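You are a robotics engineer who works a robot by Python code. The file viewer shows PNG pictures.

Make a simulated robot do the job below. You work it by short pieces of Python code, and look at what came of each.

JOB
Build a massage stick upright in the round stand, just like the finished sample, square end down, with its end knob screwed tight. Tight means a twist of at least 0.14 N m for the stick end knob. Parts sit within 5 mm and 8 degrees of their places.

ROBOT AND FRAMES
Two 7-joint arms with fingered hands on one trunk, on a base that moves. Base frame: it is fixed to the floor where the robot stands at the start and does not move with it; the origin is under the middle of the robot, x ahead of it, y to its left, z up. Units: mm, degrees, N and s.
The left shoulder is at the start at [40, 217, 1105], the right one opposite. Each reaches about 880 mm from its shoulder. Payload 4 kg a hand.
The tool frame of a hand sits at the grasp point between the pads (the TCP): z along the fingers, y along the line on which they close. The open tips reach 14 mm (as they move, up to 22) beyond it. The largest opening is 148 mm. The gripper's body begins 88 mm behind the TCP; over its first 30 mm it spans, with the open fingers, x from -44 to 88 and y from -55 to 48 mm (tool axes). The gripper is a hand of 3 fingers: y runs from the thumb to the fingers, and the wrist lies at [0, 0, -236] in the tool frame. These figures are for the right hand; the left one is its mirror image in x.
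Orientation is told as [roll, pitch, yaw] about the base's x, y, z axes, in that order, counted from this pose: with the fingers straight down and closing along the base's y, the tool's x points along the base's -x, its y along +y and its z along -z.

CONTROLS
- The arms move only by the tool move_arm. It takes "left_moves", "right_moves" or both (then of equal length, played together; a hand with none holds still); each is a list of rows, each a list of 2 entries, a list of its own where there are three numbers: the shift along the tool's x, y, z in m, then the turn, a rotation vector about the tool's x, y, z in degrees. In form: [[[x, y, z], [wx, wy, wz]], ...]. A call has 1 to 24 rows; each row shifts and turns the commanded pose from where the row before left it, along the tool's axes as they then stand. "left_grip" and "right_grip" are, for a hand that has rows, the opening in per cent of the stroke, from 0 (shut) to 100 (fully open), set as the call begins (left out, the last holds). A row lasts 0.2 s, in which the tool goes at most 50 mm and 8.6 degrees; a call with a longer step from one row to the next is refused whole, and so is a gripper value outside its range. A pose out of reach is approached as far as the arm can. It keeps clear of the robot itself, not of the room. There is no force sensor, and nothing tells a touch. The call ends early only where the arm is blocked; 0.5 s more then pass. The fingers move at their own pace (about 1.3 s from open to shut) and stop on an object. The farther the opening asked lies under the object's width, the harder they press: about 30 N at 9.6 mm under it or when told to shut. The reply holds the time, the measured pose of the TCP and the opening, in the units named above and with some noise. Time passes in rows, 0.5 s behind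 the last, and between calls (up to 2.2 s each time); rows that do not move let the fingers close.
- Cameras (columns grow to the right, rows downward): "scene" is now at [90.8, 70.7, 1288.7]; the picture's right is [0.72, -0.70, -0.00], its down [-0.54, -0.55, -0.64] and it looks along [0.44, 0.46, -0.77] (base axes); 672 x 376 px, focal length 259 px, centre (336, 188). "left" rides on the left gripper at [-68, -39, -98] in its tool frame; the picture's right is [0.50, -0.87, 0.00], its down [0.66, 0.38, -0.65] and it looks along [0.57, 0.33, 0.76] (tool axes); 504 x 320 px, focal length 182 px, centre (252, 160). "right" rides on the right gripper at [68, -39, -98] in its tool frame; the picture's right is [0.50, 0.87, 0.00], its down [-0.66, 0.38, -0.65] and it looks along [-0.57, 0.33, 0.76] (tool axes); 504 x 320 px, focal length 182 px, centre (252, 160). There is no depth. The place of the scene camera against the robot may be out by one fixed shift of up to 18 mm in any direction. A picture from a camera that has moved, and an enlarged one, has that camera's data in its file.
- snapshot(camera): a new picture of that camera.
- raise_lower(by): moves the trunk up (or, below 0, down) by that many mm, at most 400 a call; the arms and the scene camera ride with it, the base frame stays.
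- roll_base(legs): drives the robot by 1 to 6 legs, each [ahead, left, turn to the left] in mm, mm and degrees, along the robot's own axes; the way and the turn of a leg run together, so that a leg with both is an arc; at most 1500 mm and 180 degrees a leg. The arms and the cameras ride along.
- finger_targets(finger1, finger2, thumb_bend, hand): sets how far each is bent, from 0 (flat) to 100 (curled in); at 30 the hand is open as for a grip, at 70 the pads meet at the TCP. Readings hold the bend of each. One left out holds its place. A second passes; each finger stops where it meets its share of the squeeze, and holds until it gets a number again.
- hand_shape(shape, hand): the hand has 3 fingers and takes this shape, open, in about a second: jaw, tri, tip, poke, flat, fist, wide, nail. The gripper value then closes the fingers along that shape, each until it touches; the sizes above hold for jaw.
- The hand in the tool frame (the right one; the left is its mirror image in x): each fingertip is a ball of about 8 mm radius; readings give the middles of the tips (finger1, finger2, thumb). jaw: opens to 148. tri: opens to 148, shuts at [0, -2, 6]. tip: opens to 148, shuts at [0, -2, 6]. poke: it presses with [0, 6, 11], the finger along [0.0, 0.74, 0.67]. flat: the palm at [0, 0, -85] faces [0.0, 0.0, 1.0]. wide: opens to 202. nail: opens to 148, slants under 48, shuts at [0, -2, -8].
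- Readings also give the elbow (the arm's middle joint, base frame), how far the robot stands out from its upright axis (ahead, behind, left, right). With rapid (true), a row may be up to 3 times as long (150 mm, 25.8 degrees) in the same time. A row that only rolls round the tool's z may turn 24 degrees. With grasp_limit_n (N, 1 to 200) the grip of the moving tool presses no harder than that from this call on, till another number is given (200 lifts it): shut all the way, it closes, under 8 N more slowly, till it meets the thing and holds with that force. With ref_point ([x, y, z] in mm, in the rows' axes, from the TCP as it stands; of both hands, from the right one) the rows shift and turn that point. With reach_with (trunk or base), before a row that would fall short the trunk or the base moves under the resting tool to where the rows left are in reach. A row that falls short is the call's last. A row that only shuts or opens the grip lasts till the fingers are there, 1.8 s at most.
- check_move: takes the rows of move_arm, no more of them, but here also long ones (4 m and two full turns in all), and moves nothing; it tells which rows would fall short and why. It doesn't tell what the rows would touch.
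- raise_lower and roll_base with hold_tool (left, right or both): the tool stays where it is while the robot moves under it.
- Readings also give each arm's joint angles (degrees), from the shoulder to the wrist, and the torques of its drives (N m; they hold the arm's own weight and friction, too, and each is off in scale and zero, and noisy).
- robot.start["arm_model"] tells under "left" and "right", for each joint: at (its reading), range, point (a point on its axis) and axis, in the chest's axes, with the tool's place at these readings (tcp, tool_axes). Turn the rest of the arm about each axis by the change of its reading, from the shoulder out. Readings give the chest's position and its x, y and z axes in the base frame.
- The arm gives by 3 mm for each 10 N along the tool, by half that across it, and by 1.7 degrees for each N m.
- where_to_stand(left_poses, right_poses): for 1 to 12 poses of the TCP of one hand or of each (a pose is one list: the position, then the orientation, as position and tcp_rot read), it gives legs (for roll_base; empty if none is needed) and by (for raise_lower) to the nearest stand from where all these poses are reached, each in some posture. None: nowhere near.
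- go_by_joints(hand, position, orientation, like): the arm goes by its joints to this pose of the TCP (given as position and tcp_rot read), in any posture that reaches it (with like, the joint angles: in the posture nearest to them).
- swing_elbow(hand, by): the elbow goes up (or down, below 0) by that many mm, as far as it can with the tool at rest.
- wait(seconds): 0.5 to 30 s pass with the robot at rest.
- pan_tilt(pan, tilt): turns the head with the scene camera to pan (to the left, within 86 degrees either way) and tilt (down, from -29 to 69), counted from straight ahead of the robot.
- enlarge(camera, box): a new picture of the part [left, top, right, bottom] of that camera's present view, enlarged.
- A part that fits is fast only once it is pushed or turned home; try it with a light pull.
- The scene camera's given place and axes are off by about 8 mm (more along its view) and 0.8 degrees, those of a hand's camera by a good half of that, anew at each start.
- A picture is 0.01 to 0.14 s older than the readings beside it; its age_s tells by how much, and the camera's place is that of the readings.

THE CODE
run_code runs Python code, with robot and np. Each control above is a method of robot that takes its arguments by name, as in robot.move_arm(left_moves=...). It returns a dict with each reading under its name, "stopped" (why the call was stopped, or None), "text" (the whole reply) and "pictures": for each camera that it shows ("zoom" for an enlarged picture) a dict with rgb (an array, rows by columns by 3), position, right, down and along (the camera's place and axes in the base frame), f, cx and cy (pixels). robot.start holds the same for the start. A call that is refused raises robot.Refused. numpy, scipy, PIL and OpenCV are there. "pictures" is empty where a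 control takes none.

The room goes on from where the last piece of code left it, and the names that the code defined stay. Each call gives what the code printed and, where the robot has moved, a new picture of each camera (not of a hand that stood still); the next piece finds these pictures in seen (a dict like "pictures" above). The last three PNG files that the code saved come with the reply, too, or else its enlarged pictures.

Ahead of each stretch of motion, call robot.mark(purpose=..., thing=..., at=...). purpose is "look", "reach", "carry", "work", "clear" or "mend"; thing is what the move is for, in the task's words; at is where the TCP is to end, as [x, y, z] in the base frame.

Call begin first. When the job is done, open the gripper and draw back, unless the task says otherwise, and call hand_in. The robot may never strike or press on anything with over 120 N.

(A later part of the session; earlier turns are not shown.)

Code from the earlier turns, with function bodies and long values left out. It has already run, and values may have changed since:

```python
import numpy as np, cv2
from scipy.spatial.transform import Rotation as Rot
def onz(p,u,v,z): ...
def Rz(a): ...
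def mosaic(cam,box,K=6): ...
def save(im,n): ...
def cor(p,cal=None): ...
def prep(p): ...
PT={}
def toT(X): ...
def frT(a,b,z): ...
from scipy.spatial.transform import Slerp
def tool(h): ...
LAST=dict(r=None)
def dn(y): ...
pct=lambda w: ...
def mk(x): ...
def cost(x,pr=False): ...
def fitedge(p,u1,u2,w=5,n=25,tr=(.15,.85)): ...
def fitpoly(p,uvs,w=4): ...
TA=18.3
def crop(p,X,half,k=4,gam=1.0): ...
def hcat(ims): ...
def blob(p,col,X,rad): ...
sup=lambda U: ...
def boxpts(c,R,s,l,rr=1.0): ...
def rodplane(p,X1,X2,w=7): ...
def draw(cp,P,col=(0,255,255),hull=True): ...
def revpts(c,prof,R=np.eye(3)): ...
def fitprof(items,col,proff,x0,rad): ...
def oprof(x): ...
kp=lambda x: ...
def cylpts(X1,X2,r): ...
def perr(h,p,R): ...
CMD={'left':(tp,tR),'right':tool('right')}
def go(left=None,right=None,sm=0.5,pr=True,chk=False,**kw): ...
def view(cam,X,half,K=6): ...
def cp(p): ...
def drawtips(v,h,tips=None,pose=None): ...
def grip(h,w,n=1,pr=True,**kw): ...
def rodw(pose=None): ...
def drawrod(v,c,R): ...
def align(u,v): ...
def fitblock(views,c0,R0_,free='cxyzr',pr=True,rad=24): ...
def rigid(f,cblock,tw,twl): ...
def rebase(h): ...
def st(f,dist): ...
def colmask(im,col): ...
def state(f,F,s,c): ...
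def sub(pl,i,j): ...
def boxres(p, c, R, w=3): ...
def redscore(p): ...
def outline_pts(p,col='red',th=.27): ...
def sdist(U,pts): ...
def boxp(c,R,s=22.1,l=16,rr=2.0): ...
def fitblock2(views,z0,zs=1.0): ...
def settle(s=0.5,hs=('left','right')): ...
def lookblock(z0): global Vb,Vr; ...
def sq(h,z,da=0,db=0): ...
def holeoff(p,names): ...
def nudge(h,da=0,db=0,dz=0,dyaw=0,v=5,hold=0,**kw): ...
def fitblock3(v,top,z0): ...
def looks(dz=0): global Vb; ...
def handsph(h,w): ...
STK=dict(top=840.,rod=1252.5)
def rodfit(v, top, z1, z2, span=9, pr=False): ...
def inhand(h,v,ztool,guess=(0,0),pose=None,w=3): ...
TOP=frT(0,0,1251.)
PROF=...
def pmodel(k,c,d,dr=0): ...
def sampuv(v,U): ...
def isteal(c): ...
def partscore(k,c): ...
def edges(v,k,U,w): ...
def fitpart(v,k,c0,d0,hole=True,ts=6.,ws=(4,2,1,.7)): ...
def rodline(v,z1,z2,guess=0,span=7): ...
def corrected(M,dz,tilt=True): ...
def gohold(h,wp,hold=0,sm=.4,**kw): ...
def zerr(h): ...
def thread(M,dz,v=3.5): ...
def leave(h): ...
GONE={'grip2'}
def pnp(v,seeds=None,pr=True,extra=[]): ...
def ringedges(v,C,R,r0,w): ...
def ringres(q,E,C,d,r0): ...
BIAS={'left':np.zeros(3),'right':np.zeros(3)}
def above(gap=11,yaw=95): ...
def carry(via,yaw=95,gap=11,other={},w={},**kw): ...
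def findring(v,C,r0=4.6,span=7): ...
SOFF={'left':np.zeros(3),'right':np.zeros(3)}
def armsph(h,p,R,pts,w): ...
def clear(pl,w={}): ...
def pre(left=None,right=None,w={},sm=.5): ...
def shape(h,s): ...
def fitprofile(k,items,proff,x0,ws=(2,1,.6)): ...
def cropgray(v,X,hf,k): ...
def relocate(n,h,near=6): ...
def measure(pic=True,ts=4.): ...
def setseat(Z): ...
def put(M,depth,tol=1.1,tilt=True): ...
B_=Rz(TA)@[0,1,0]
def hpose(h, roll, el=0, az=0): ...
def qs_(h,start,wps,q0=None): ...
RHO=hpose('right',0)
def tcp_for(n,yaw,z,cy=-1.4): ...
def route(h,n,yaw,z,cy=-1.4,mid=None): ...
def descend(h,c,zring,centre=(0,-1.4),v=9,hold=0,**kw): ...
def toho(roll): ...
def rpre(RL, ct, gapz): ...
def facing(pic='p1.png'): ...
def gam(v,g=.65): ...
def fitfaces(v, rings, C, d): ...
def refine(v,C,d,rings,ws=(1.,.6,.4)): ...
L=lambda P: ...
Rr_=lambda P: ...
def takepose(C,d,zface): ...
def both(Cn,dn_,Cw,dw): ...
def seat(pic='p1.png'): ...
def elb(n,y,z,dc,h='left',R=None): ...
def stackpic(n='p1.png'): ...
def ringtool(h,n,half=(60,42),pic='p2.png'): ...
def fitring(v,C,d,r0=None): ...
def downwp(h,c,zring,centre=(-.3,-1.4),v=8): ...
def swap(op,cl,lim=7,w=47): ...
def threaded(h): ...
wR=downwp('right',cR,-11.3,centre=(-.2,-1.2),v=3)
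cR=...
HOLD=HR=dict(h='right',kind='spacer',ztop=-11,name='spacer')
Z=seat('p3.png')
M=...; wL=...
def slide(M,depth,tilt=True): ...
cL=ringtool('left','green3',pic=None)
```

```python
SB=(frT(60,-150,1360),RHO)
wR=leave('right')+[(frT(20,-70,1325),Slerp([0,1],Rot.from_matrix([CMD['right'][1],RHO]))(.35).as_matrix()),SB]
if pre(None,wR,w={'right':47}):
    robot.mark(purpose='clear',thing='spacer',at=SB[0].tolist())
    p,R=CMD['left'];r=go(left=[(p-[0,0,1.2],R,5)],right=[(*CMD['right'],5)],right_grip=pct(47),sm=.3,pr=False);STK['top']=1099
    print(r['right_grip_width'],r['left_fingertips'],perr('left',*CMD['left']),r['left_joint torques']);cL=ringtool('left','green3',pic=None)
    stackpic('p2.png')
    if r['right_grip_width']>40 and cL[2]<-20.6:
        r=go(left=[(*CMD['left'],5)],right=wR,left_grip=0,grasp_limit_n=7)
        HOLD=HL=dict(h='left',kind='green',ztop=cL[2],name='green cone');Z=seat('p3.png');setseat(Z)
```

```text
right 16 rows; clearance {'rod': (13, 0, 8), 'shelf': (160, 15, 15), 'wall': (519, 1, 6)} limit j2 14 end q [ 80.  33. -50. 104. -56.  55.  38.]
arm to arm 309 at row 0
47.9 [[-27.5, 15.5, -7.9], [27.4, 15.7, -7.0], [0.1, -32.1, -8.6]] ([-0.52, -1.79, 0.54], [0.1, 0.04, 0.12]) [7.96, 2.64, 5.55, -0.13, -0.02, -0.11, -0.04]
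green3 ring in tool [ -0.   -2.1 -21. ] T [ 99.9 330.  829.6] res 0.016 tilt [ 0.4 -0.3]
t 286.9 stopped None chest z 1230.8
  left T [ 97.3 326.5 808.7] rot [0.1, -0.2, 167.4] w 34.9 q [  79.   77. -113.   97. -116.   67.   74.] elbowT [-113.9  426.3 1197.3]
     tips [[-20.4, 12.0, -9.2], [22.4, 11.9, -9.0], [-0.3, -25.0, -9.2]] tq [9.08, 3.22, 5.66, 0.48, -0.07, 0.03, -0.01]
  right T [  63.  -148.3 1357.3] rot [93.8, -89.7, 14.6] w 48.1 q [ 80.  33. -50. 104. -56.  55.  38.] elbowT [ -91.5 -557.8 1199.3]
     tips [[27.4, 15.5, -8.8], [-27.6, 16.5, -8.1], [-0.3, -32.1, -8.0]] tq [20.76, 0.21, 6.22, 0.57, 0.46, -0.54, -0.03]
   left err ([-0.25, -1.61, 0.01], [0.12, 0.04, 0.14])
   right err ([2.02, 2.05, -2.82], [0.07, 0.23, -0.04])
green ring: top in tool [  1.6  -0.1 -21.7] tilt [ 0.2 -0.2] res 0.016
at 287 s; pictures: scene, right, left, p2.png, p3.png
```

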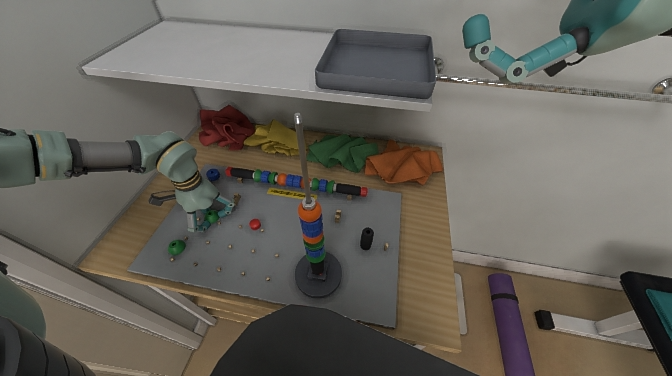

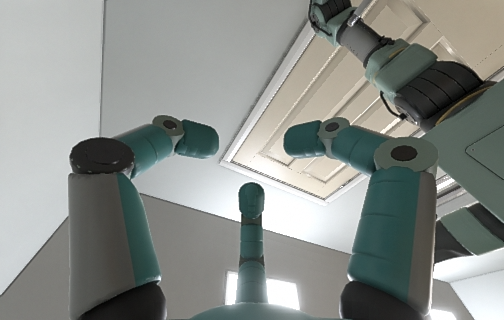

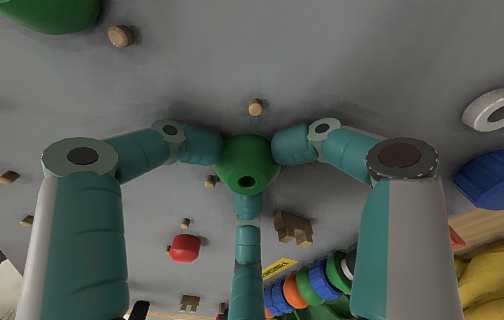

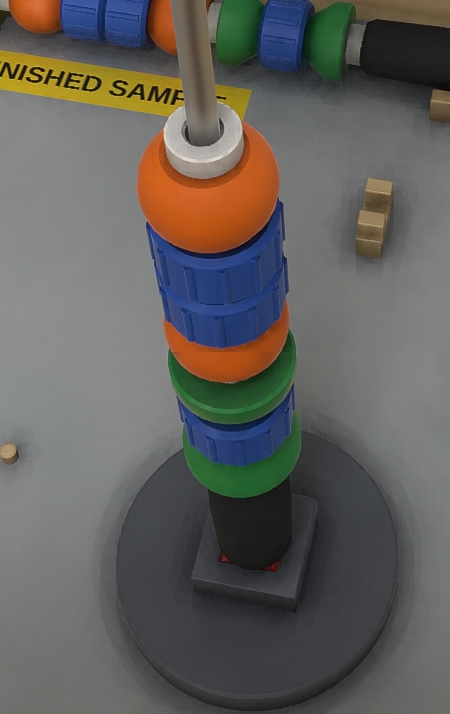

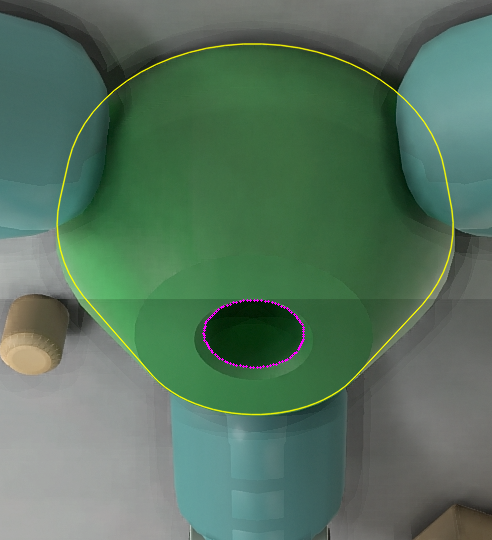

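```python
robot.mark(purpose='carry',thing='green cone',at=(TOP+[0,0,10]).tolist())
p,R=CMD['left'];r=gohold('left',[(p+[0,0,2.5],R,1.3),(p+[0,0,26],R,8)]);print(r['left_fingertips'])
Z2=seat('p3.png');GONE.add('green3')
if Z2['e']<.05 and np.hypot(*Z2['dt'][:2])<.05 and Z2['ct'][2]<-20.8:
    setseat(Z2);p,R=CMD['left']
    M=carry([(p+[0,0,45],R,30),(frT(70,255,1010),dn(135))],yaw=108,gap=10)
```

```text
t 288.7 None w 34.9 err ([-1.42, -3.56, -0.35], [0.1, 0.17, 0.12]) tq [9.03, 2.86, 6.36, 0.66, -0.07, 0.12, -0.07]
[[-20.4, 12.0, -9.2], [22.4, 11.9, -9.0], [-0.3, -25.0, -9.2]]
green ring: top in tool [  1.6  -0.1 -21.7] tilt [ 0.2 -0.1] res 0.016
left 18 rows; clearance {'rod': (11, 15, 0), 'shelf': (89, 2, 14), 'wall': (49, 4, 21)} limit j4 20 end q [ 124.   40.  -80.  116. -100.  133.   63.]
arm to arm 89 at row 17
t 293.2 None w 34.9 q [126.  40. -82. 117. -98. 130.  65.] err ([1.29, -2.55, -1.52], [-0.0, 0.28, 0.17])
  left: n 90 res 0.02 | rod 0.43 slope 0.001 conf 8.2 | off 0.91 tilt 0.63
  scene: n 90 res 0.12 | rod -0.10 slope 0.000 conf 4.7 | off -0.26 tilt -0.90
offset T [0.97, 0.1] tilt T [0.44, -0.8] gap 8.8 / 10.4 in tool [ 1.6 -0.1 -2.8] soff [-5.6 -1.4  1.6]
at 293 s; pictures: scene, right, left, p3.png, p1.png
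```

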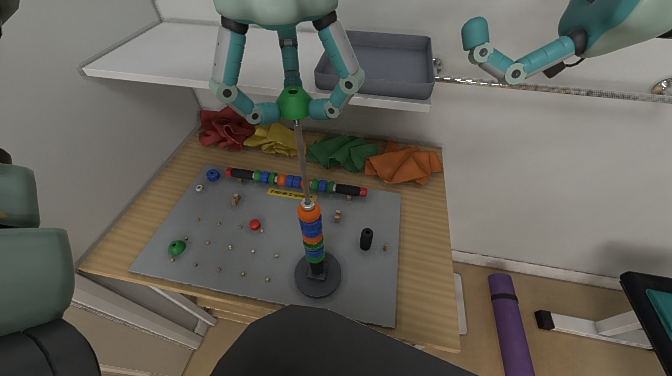

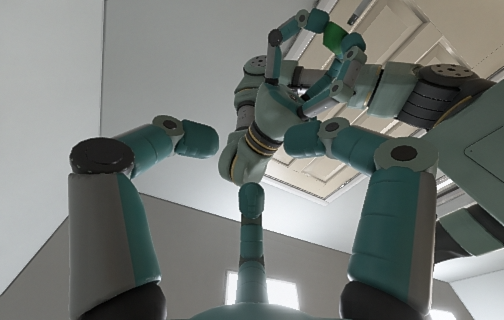

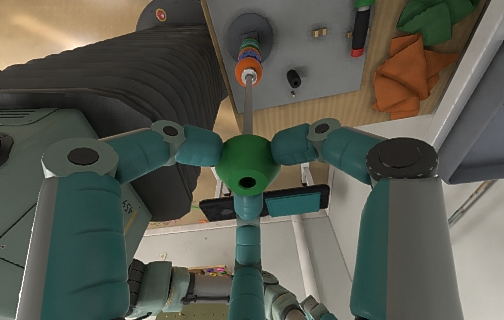

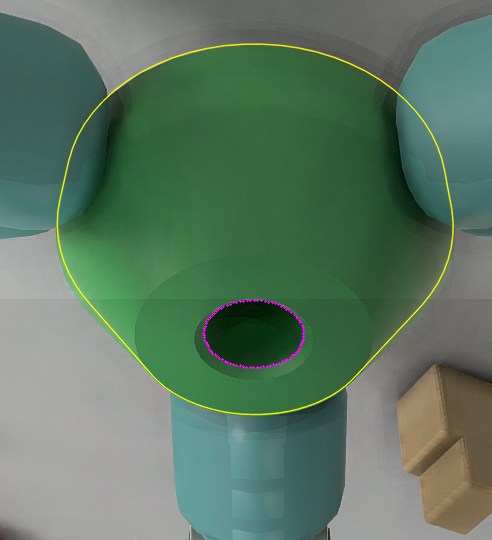

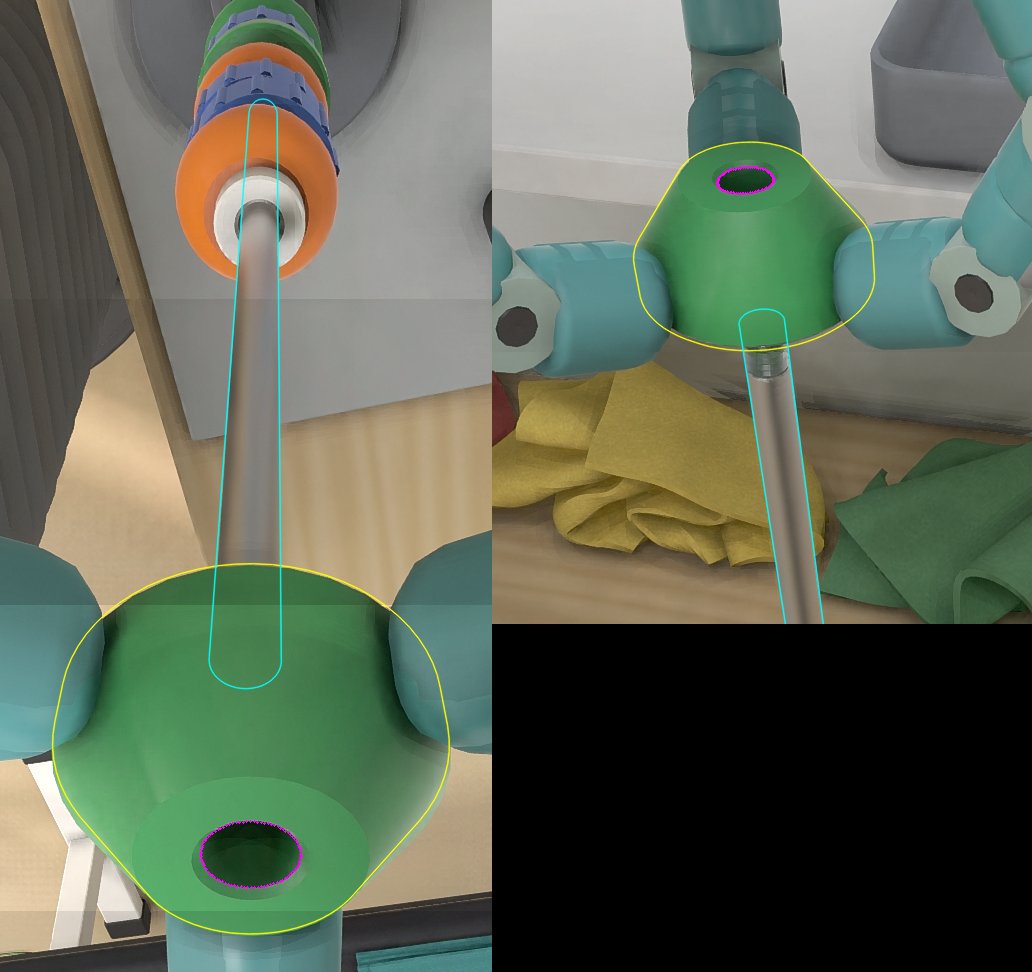

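```python
slide(M,36,tilt=False)
v=prep(mosaic('scene',[170,110,270,205]));w=gam(v,.75)
for a in range(150,351,50):
    draw(w,np.array([frT(a,b,811) for b in(300,450)]),(255,255,0),False)
for b in range(300,451,50):
    draw(w,np.array([frT(a,b,811) for a in(150,350)]),(255,255,0),False)
save(cv2.resize(w['rgb'],None,fx=1.8,fy=1.8,interpolation=cv2.INTER_CUBIC),'p1.png')
v=prep(mosaic('scene',[70,20,240,130],K=4));w=gam(v,.9)
for z in(1120,1138): draw(w,np.array([frT(233,b,z) for b in(200,580)]),(255,0,0),False)
save(cv2.resize(w['rgb'],None,fx=2,fy=2,interpolation=cv2.INTER_CUBIC),'p3.png')
```

```text
t 295.3 None w 34.4 err ([1.51, -3.64, -0.61], [-0.01, 0.2, 0.12]) tq [11.77, -1.77, 5.37, -2.45, -0.11, -0.08, 0.02]
load dz 0.9 [[-20.4, 12.0, -9.2], [22.4, 11.9, -9.0], [-0.3, -25.0, -9.2]]
at 295 s; pictures: scene, left, p2.png, p1.png, p3.png
```

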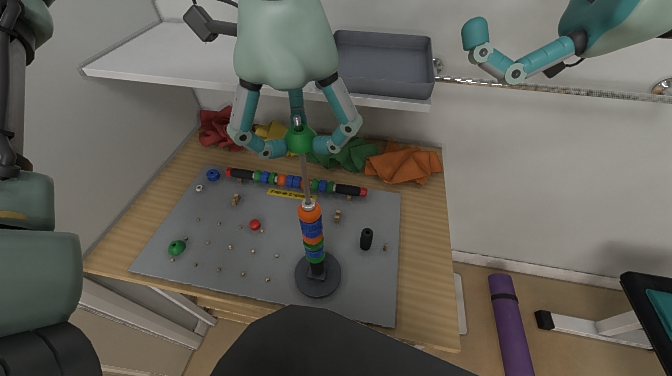

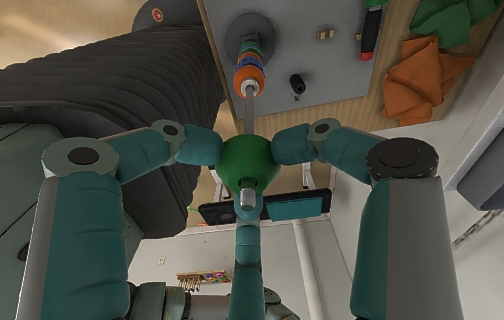

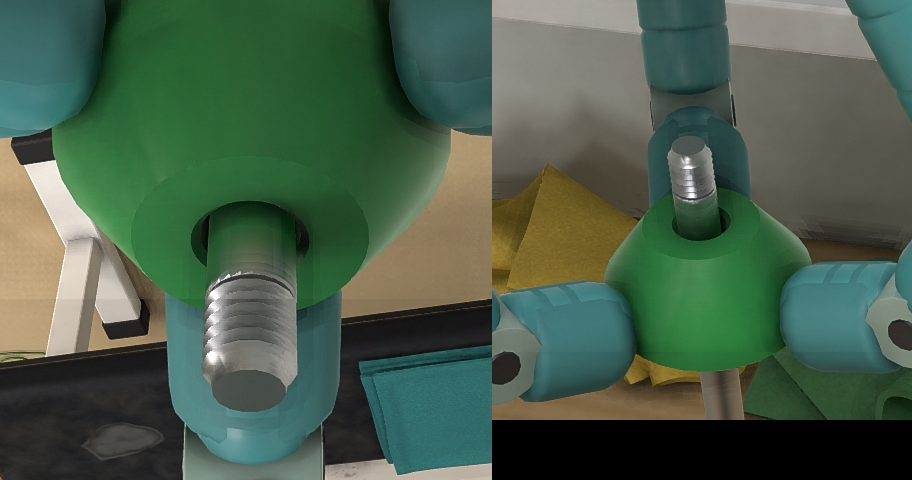

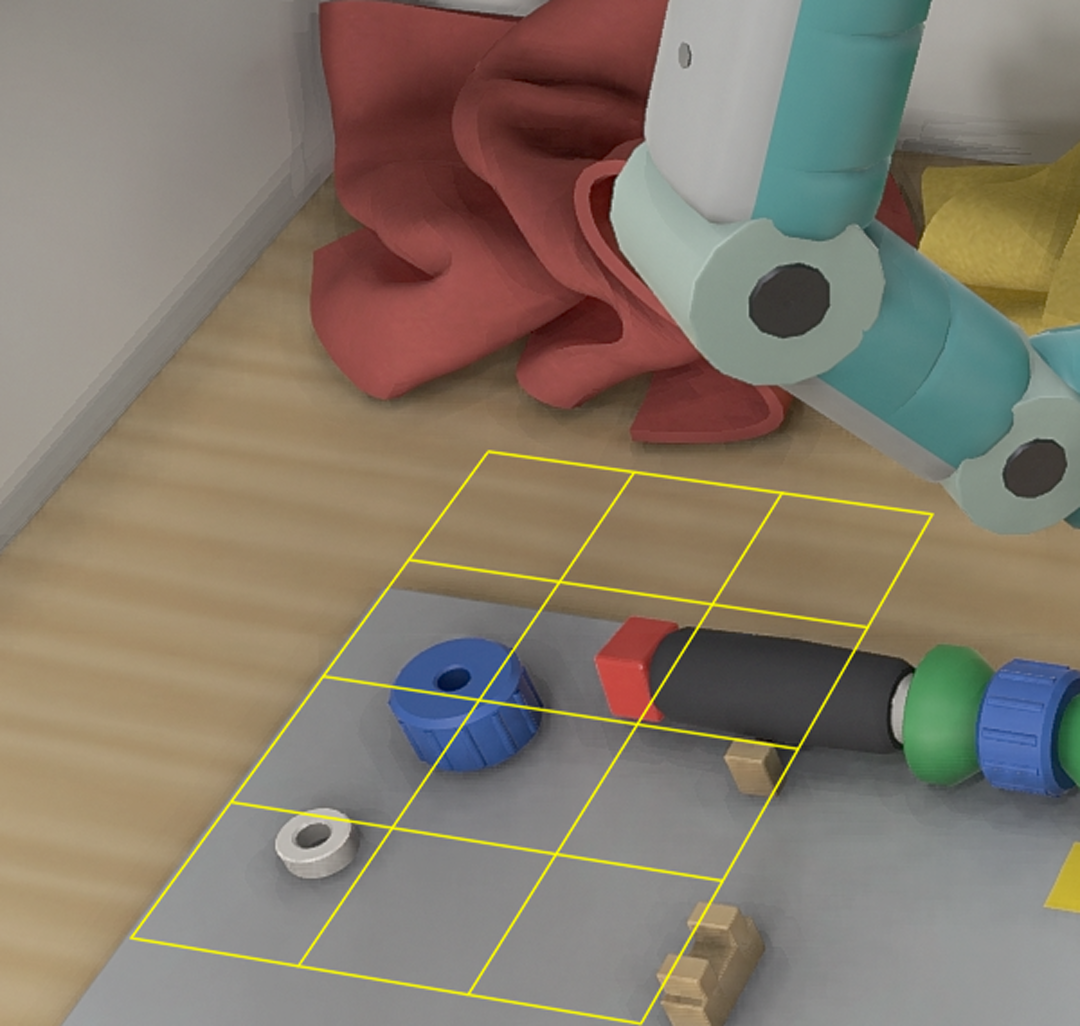

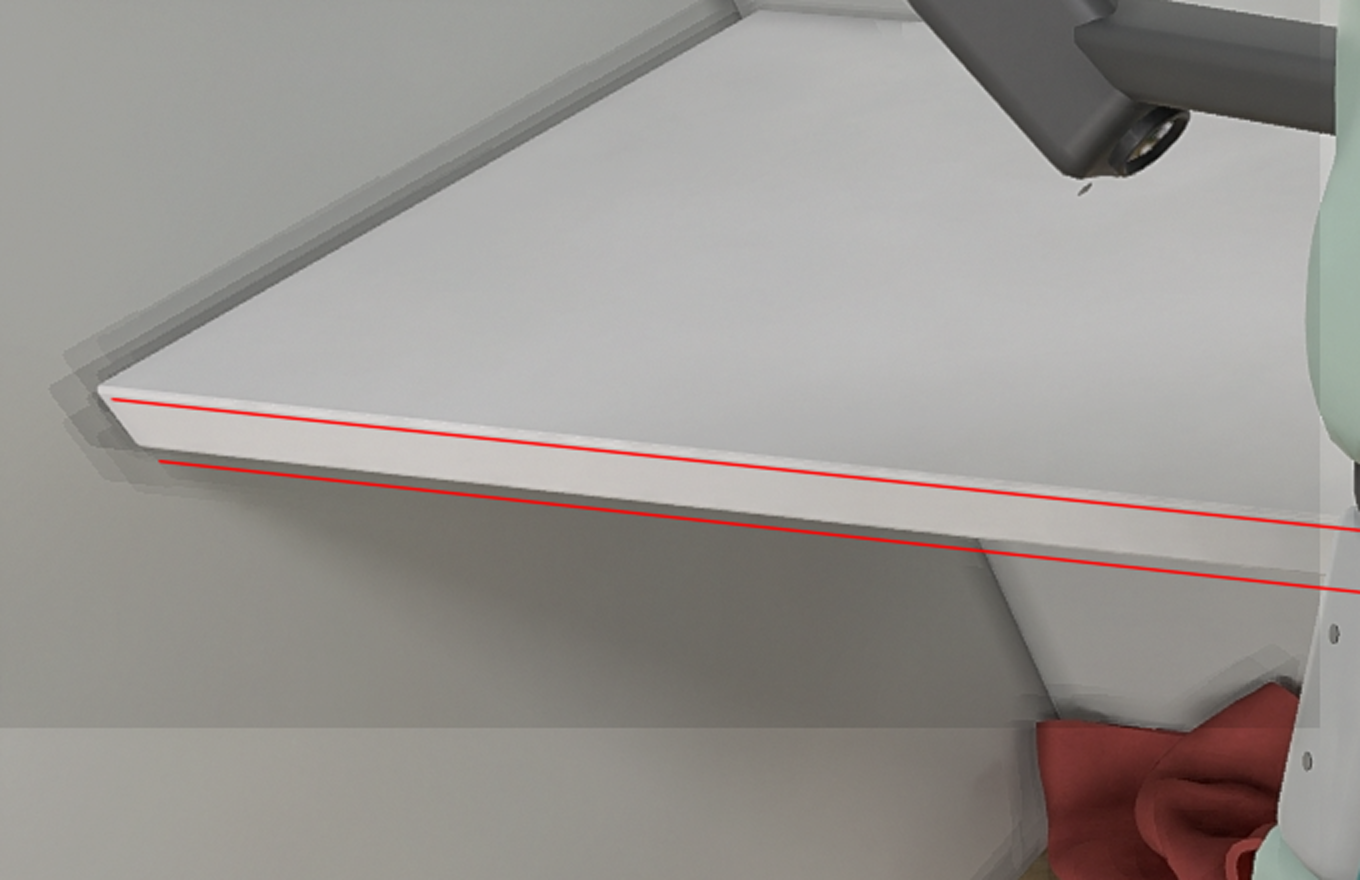

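```python
q=cor(v);vv=prep(mosaic('scene',[170,110,270,205]));print('block',[toT(onz(cor(vv),x/1.8,y/1.8,z)) for x,y,z in((597,658,844),(630,619,844),(645,662,844),(612,712,820))])
def lean(R,deg): return Rot.from_rotvec(-B_*np.radians(deg)).as_matrix()@R
print(Rz(-TA)@lean(dn(85),12)[:,2])
PT['blue4']=PT['blue4']+Rz(TA)@[.5,2.5,0]
def b4(z,deg,da=0):
    R=lean(dn(85),deg);c=PT['blue4']+Rz(TA)@[da,0,0];c[2]=z;return c-R@[0,-1.4,-8.3],R
wL=leave('left')+[(frT(15,58,1284),dn(106)),(frT(55,170,1215),dn(100)),(frT(150,350,950),lean(dn(88),10)),(*b4(872,14,-28),35),(*b4(850,13,0),18)]
print(pre(wL,None,w={'left':47}))
print(pre(wL+[(*b4(832,9),6),(*b4(822,2),4,3)],None,w={'left':47}))
```

```text
block [array([245.4, 348.7, 844. ]), array([261.4, 346.5, 844. ]), array([246.6, 334.7, 844. ]), array([246.1, 352.9, 820. ])]
[ 0.2  0.  -1. ]
left 22 rows; clearance {'rod': (14, 0, 0), 'shelf': (20, 21, 14), 'wall': (53, 13, 21)} limit j4 22 end q [  84.   67. -117.   64.  -93.   55.  -13.]
arm to arm 91 at row 2
True
left 28 rows; clearance {'rod': (14, 0, 0), 'shelf': (18, 27, 17), 'wall': (53, 13, 21)} limit j4 22 end q [  78.   56. -117.   44.  -84.   68.  -30.]
arm to arm 91 at row 2
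True
at 295 s; pictures: scene, 1865_zoom.png, 1866_zoom.png
```

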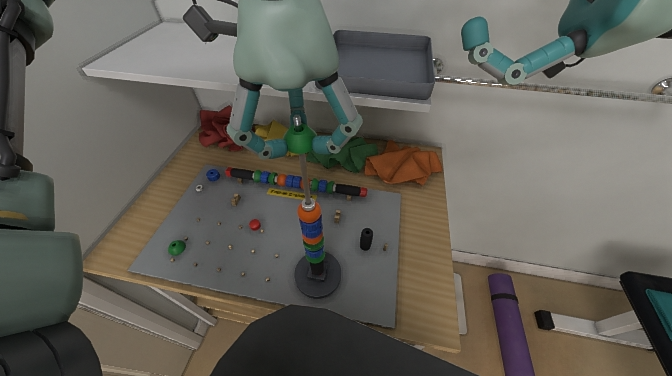

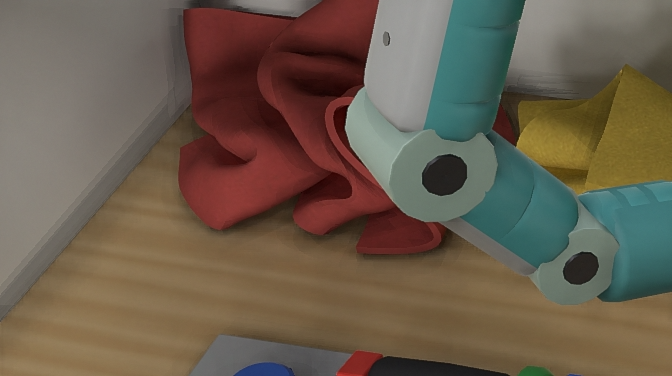

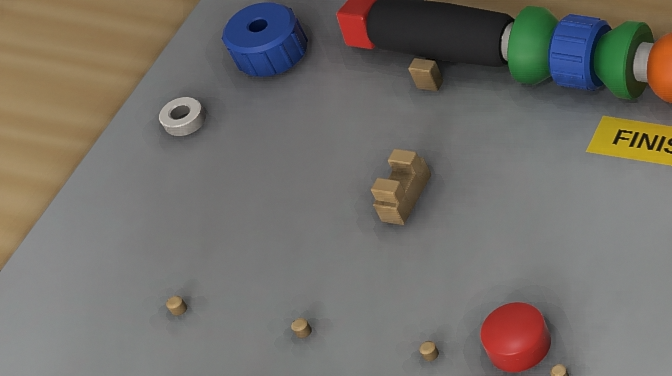

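```python
robot.mark(purpose='clear',thing='green cone',at=wL[0][0].tolist())
grip('left',47,2,pr=False);STK['top']=1119
stackpic('p1.png')
robot.mark(purpose='reach',thing='blue roller',at=b4(822,2)[0].tolist())
r=go(left=wL)
cL=ringtool('left','blue4',pic='p2.png')
v=prep(mosaic('scene',[110,50,260,200],K=4));save(cv2.resize(gam(v,.85)['rgb'],None,fx=1.6,fy=1.6,interpolation=cv2.INTER_CUBIC),'p3.png')
```

```text
t 302.3 stopped None chest z 1231.1
  left T [238.4 394.4 841.7] rot [-13.0, -1.0, 103.7] w 47.9 q [  85.   68. -116.   67.  -96.   56.  -11.] elbowT [ -65.2  397.6 1204.6]
     tips [[-27.2, 16.0, -7.9], [26.6, 14.8, -8.3], [0.8, -30.9, -8.3]] tq [11.96, 2.1, 5.53, -0.9, -0.16, -0.22, 0.05]
   left err ([-1.53, -1.14, -0.38], [-0.12, 0.13, 0.26])
blue4 ring in tool [-0.4  1.5  9.7] T [239.1 395.6 831.4] res 0.022 tilt [-0.  -0.3]
at 302 s; pictures: scene, right, left, p1.png, p2.png, p3.png
```

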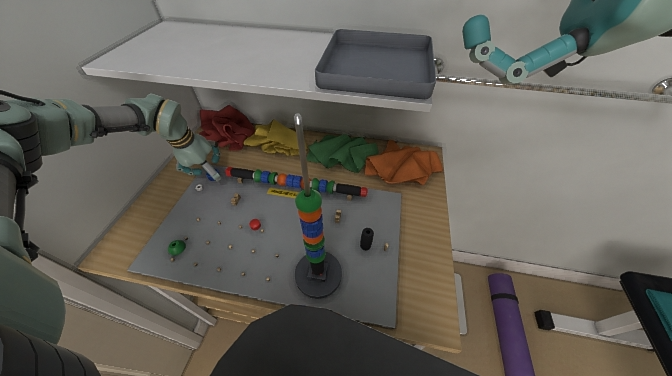

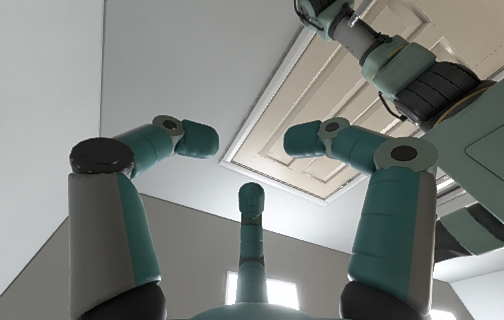

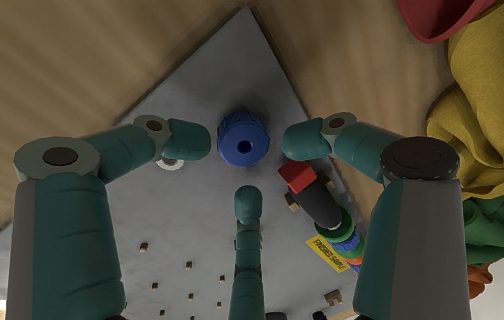

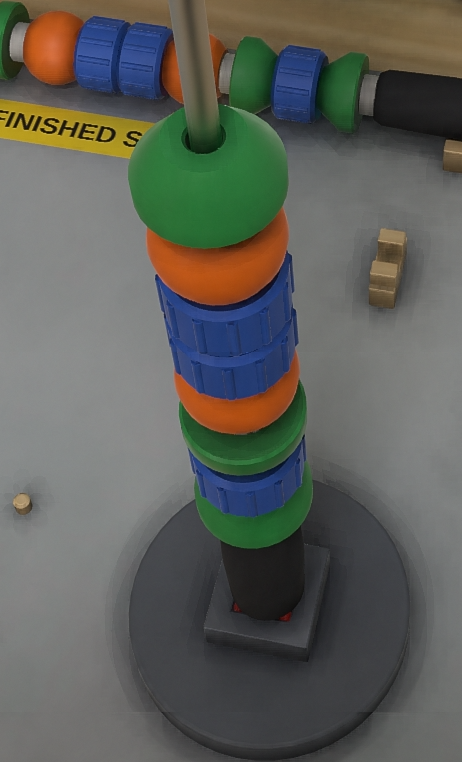

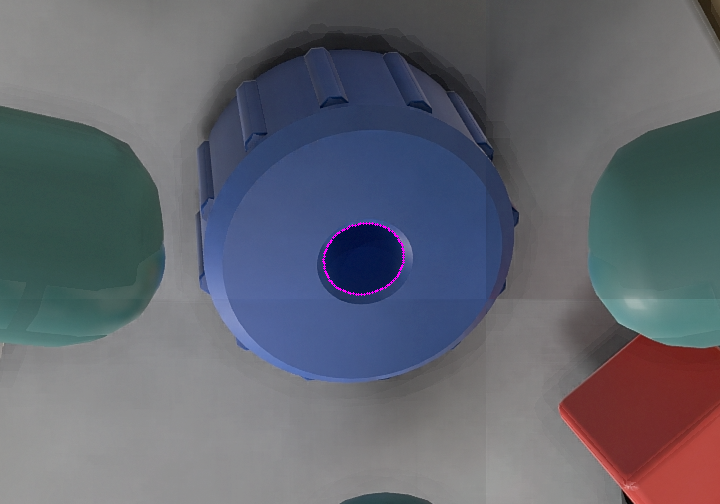

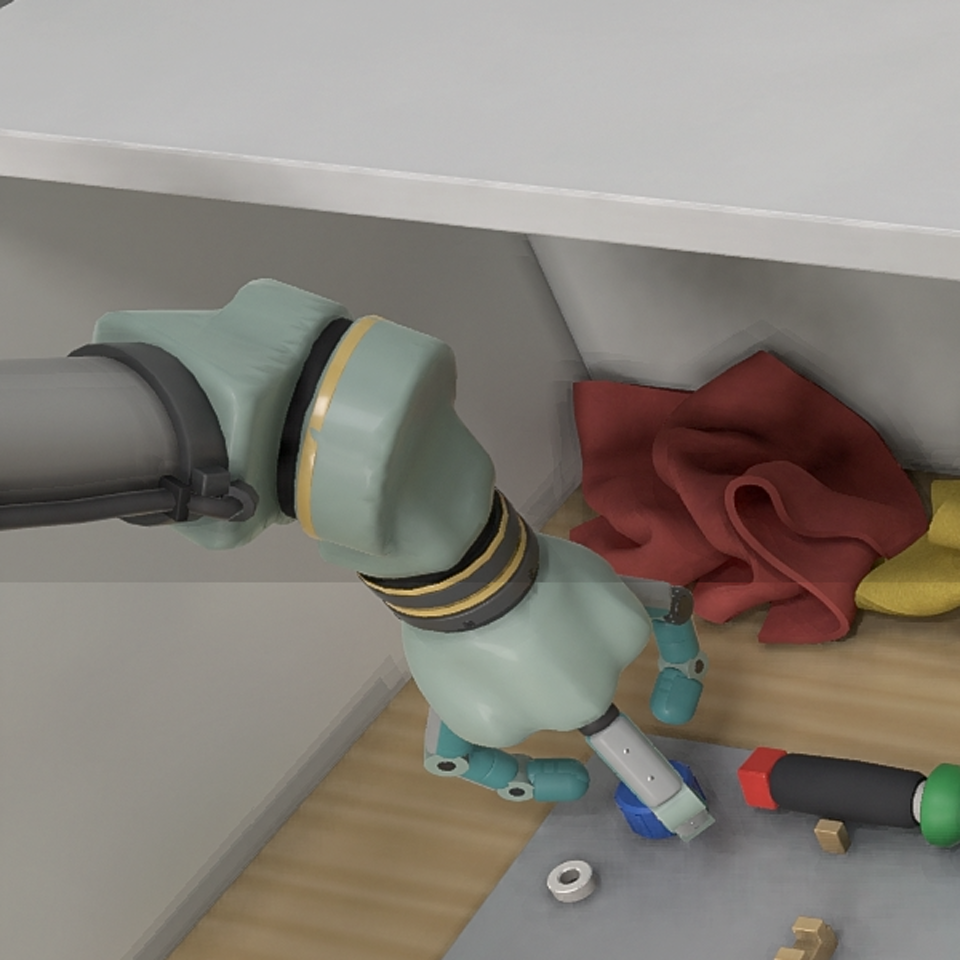

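```python
PT['blue4']=frT(240.4,396.7,832)
r=gohold('left',[(*b4(832,9),7),(*b4(822,2.5),4,3)])
cL=ringtool('left','blue4',pic='p2.png')
if np.hypot(cL[0],cL[1]+1.0)<3.2 and abs(cL[2]+18.6)<2.5:
    grip('left',0,1,grasp_limit_n=7)
    HOLD=HL=dict(h='left',kind='blue',ztop=cL[2],name='blue roller');Z=seat('p3.png');setseat(Z);GONE.add('blue4')
    p,R=CMD['left'];via=[(*b4(834,4),6,3),(*b4(850,12,-14),12,5),(*b4(885,14,-45),30),(frT(130,330,980),lean(dn(90),8))]
    pa,Ra=above(10,108);print(pre(via+[(frT(40,100,1235),dn(105)),(pa+[0,0,10],Ra)],None))
```

```text
t 304.2 None w 47.9 err ([0.14, -3.05, -1.06], [-0.04, -0.14, 0.25]) tq [13.34, 2.75, 3.84, -2.13, -0.04, -0.02, -0.05]
blue4 ring in tool [ -0.7  -1.8 -19.7] T [240.4 394.4 832.3] res 0.018 tilt [-0.2 -0.5]
t 305.9 stopped None chest z 1231.1
  left T [239.1 394.7 813. ] rot [-2.5, -0.1, 103.5] w 30.8 q [  79.   58. -116.   48.  -87.   68.  -26.] elbowT [ -22.7  354.  1182. ]
     tips [[-19.7, 12.0, -9.7], [19.9, 11.3, -7.4], [-0.5, -23.2, -8.9]] tq [14.47, 3.5, 3.96, -1.89, -0.04, -0.03, 0.0]
   err ([-1.12, -2.67, -1.06], [-0.14, -0.02, 0.26]) bend [67.0, 67.0, 55.0]
blue ring: top in tool [  1.3  -0.3 -19.5] tilt [ 0.9 -2.4] res 0.021
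left 22 rows; clearance {'rod': (11, 19, 1), 'shelf': (14, 3, 14), 'wall': (45, 9, 21)} limit j4 24 end q [130.  40. -85. 115. -97. 129.  63.]
arm to arm 85 at row 21
True
at 306 s; pictures: scene, left, p2.png, p3.png
```

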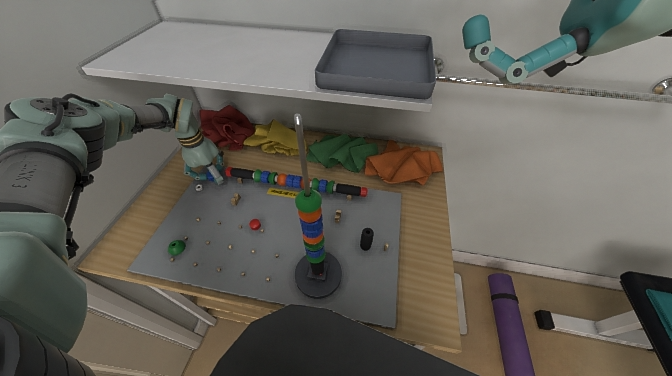

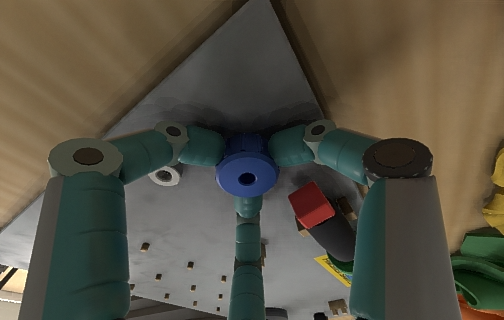

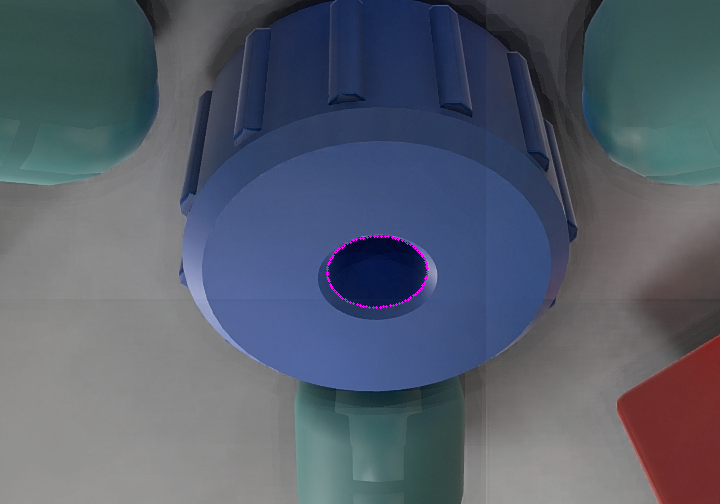

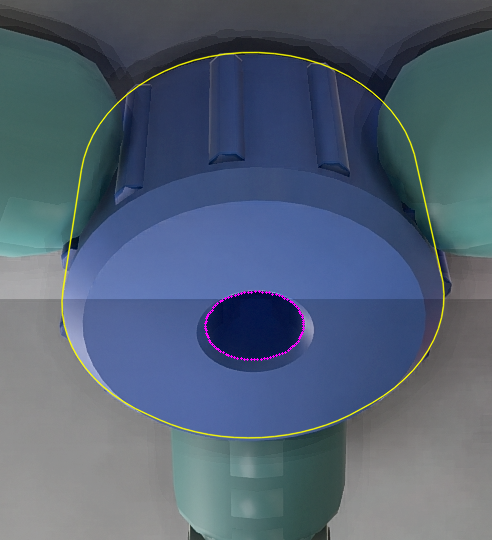

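```python
via=[(*b4(829,4.5),5,3),(*b4(841,10.5,-8),12,5),(*b4(864,14,-30),25),(frT(130,330,970),lean(dn(90),8))]
M=carry(via,yaw=108,gap=10)
```

```text
left 22 rows; clearance {'rod': (15, 19, 0), 'shelf': (18, 2, 14), 'wall': (46, 8, 21)} limit j4 22 end q [130.  41. -86. 117. -97. 127.  65.]
arm to arm 88 at row 21
t 311.4 None w 29.8 q [130.  40. -85. 117. -96. 126.  66.] err ([1.77, -2.22, 0.19], [-0.34, 0.17, 0.21])
  left: n 90 res 0.12 | rod -0.27 slope 0.001 conf 7.6 | off 3.32 tilt -5.44
  scene: n 90 res 0.09 | rod -0.40 slope 0.000 conf 4.9 | off -3.13 tilt 3.49
offset T [2.91, -2.22] tilt T [-5.19, 1.7] gap 11.3 / 6.7 in tool [ 0.7 -1.4  0.8] soff [-8.9 -6.6 -4.6]
at 311 s; pictures: scene, right, left, p1.png
```

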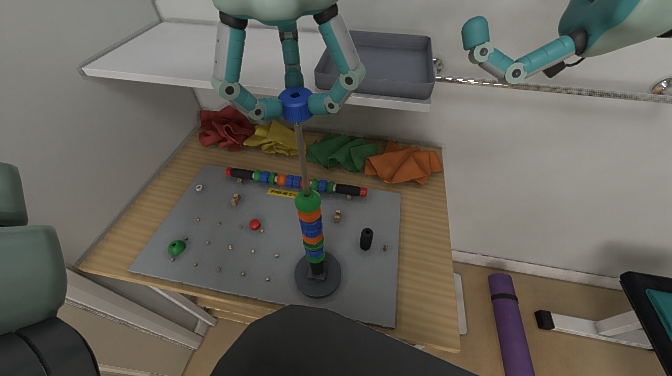

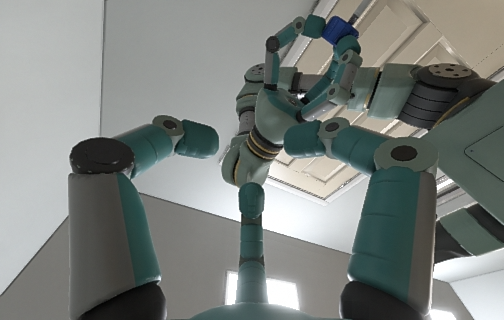

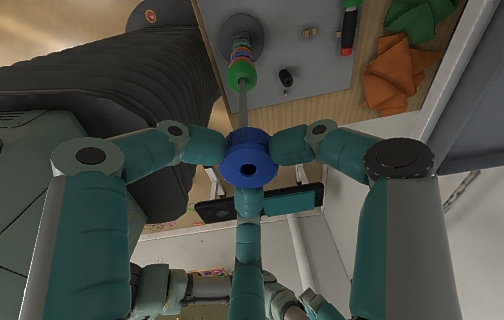

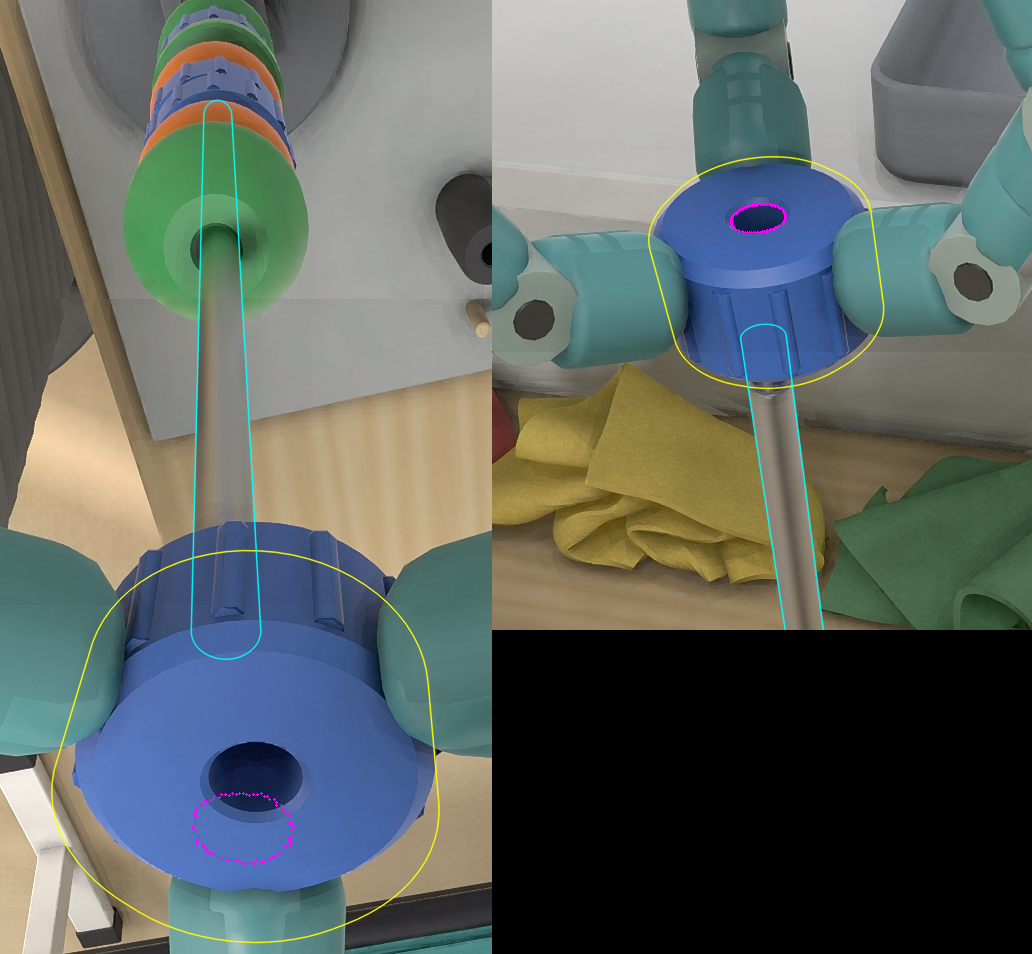

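```python
HOLD['ztop']=-13.5;Z=seat('p3.png');setseat(Z);SOFF['left']=Rz(TA)@np.array([-5.3,-1.8,.5]);M=measure();print(LAST['r']['left_fingertips'])
```

```text
blue ring: top in tool [  1.5  -0.8 -12.5] tilt [-1.1 -1. ] res 0.022
  left: n 90 res 0.02 | rod -0.40 slope 0.000 conf 7.3 | off 3.65 tilt -2.25
  scene: n 90 res 0.09 | rod -0.40 slope 0.000 conf 5.1 | off -2.76 tilt 2.35
offset T [3.37, -1.63] tilt T [-1.91, 1.77] gap 3.3 / 3.9 in tool [ 1.9 -0.5  8.7] soff [-5.5 -3.4  0.6]
[[-19.7, 10.8, -8.3], [19.9, 11.3, -7.4], [-0.5, -23.2, -8.9]]
at 311 s; pictures: p3.png, p1.png
```

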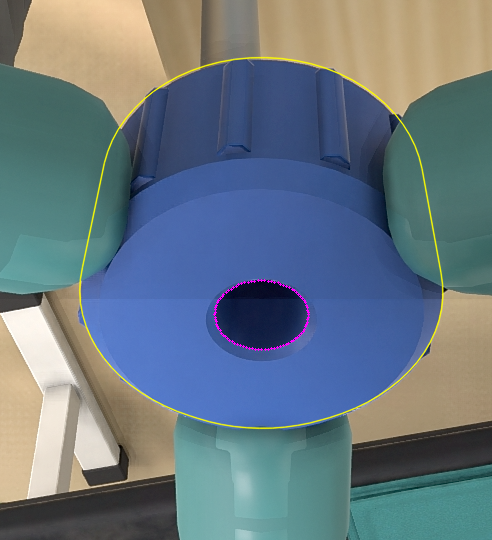

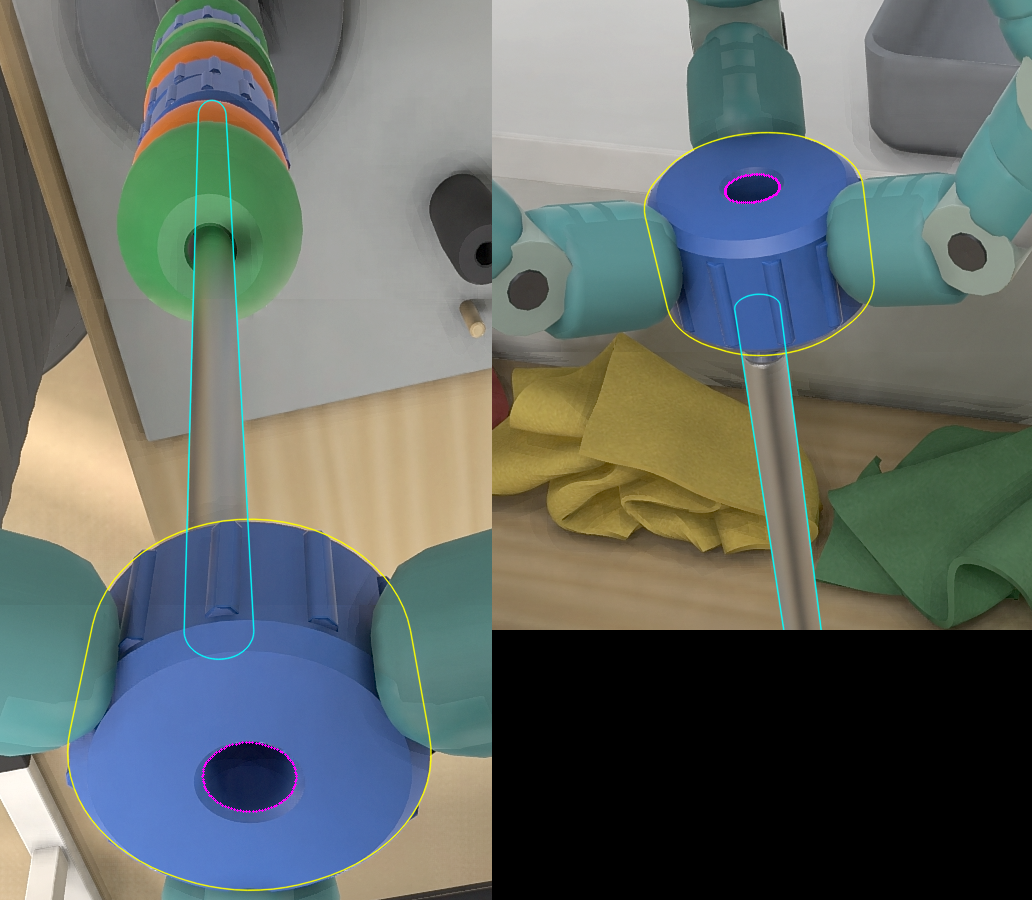

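```python
BIAS['left']=BIAS['left']-Rz(TA)@[1.,0,0]
M=put(M,36,tol=1.8,tilt=True)
```

```text
t 312.6 None w 29.8 err ([2.72, -1.46, 0.35], [-0.17, -0.05, 0.25]) tq [11.97, -3.28, 4.67, -3.11, -0.15, 0.09, -0.02]
  left: n 90 res 0.02 | rod 0.70 slope 0.000 conf 6.9 | off -0.36 tilt -0.07
  scene: n 90 res 0.09 | rod -0.30 slope 0.000 conf 4.9 | off 0.27 tilt -0.02
offset T [-0.33, 0.16] tilt T [-0.09, -0.06] gap 3.4 / 3.9 in tool [ 1.9 -0.4  8.8] soff [-6.5 -3.7  0.5]
t 314.6 None w 30.6 err ([2.46, -2.23, -0.03], [-0.07, -0.0, 0.25]) tq [11.6, -3.17, 4.96, -2.73, -0.13, -0.08, 0.05]
load dz -0.4 [[-20.6, 11.0, -9.3], [19.9, 11.3, -7.4], [0.6, -24.0, -8.5]]
at 315 s; pictures: scene, left, p1.png, p2.png
```

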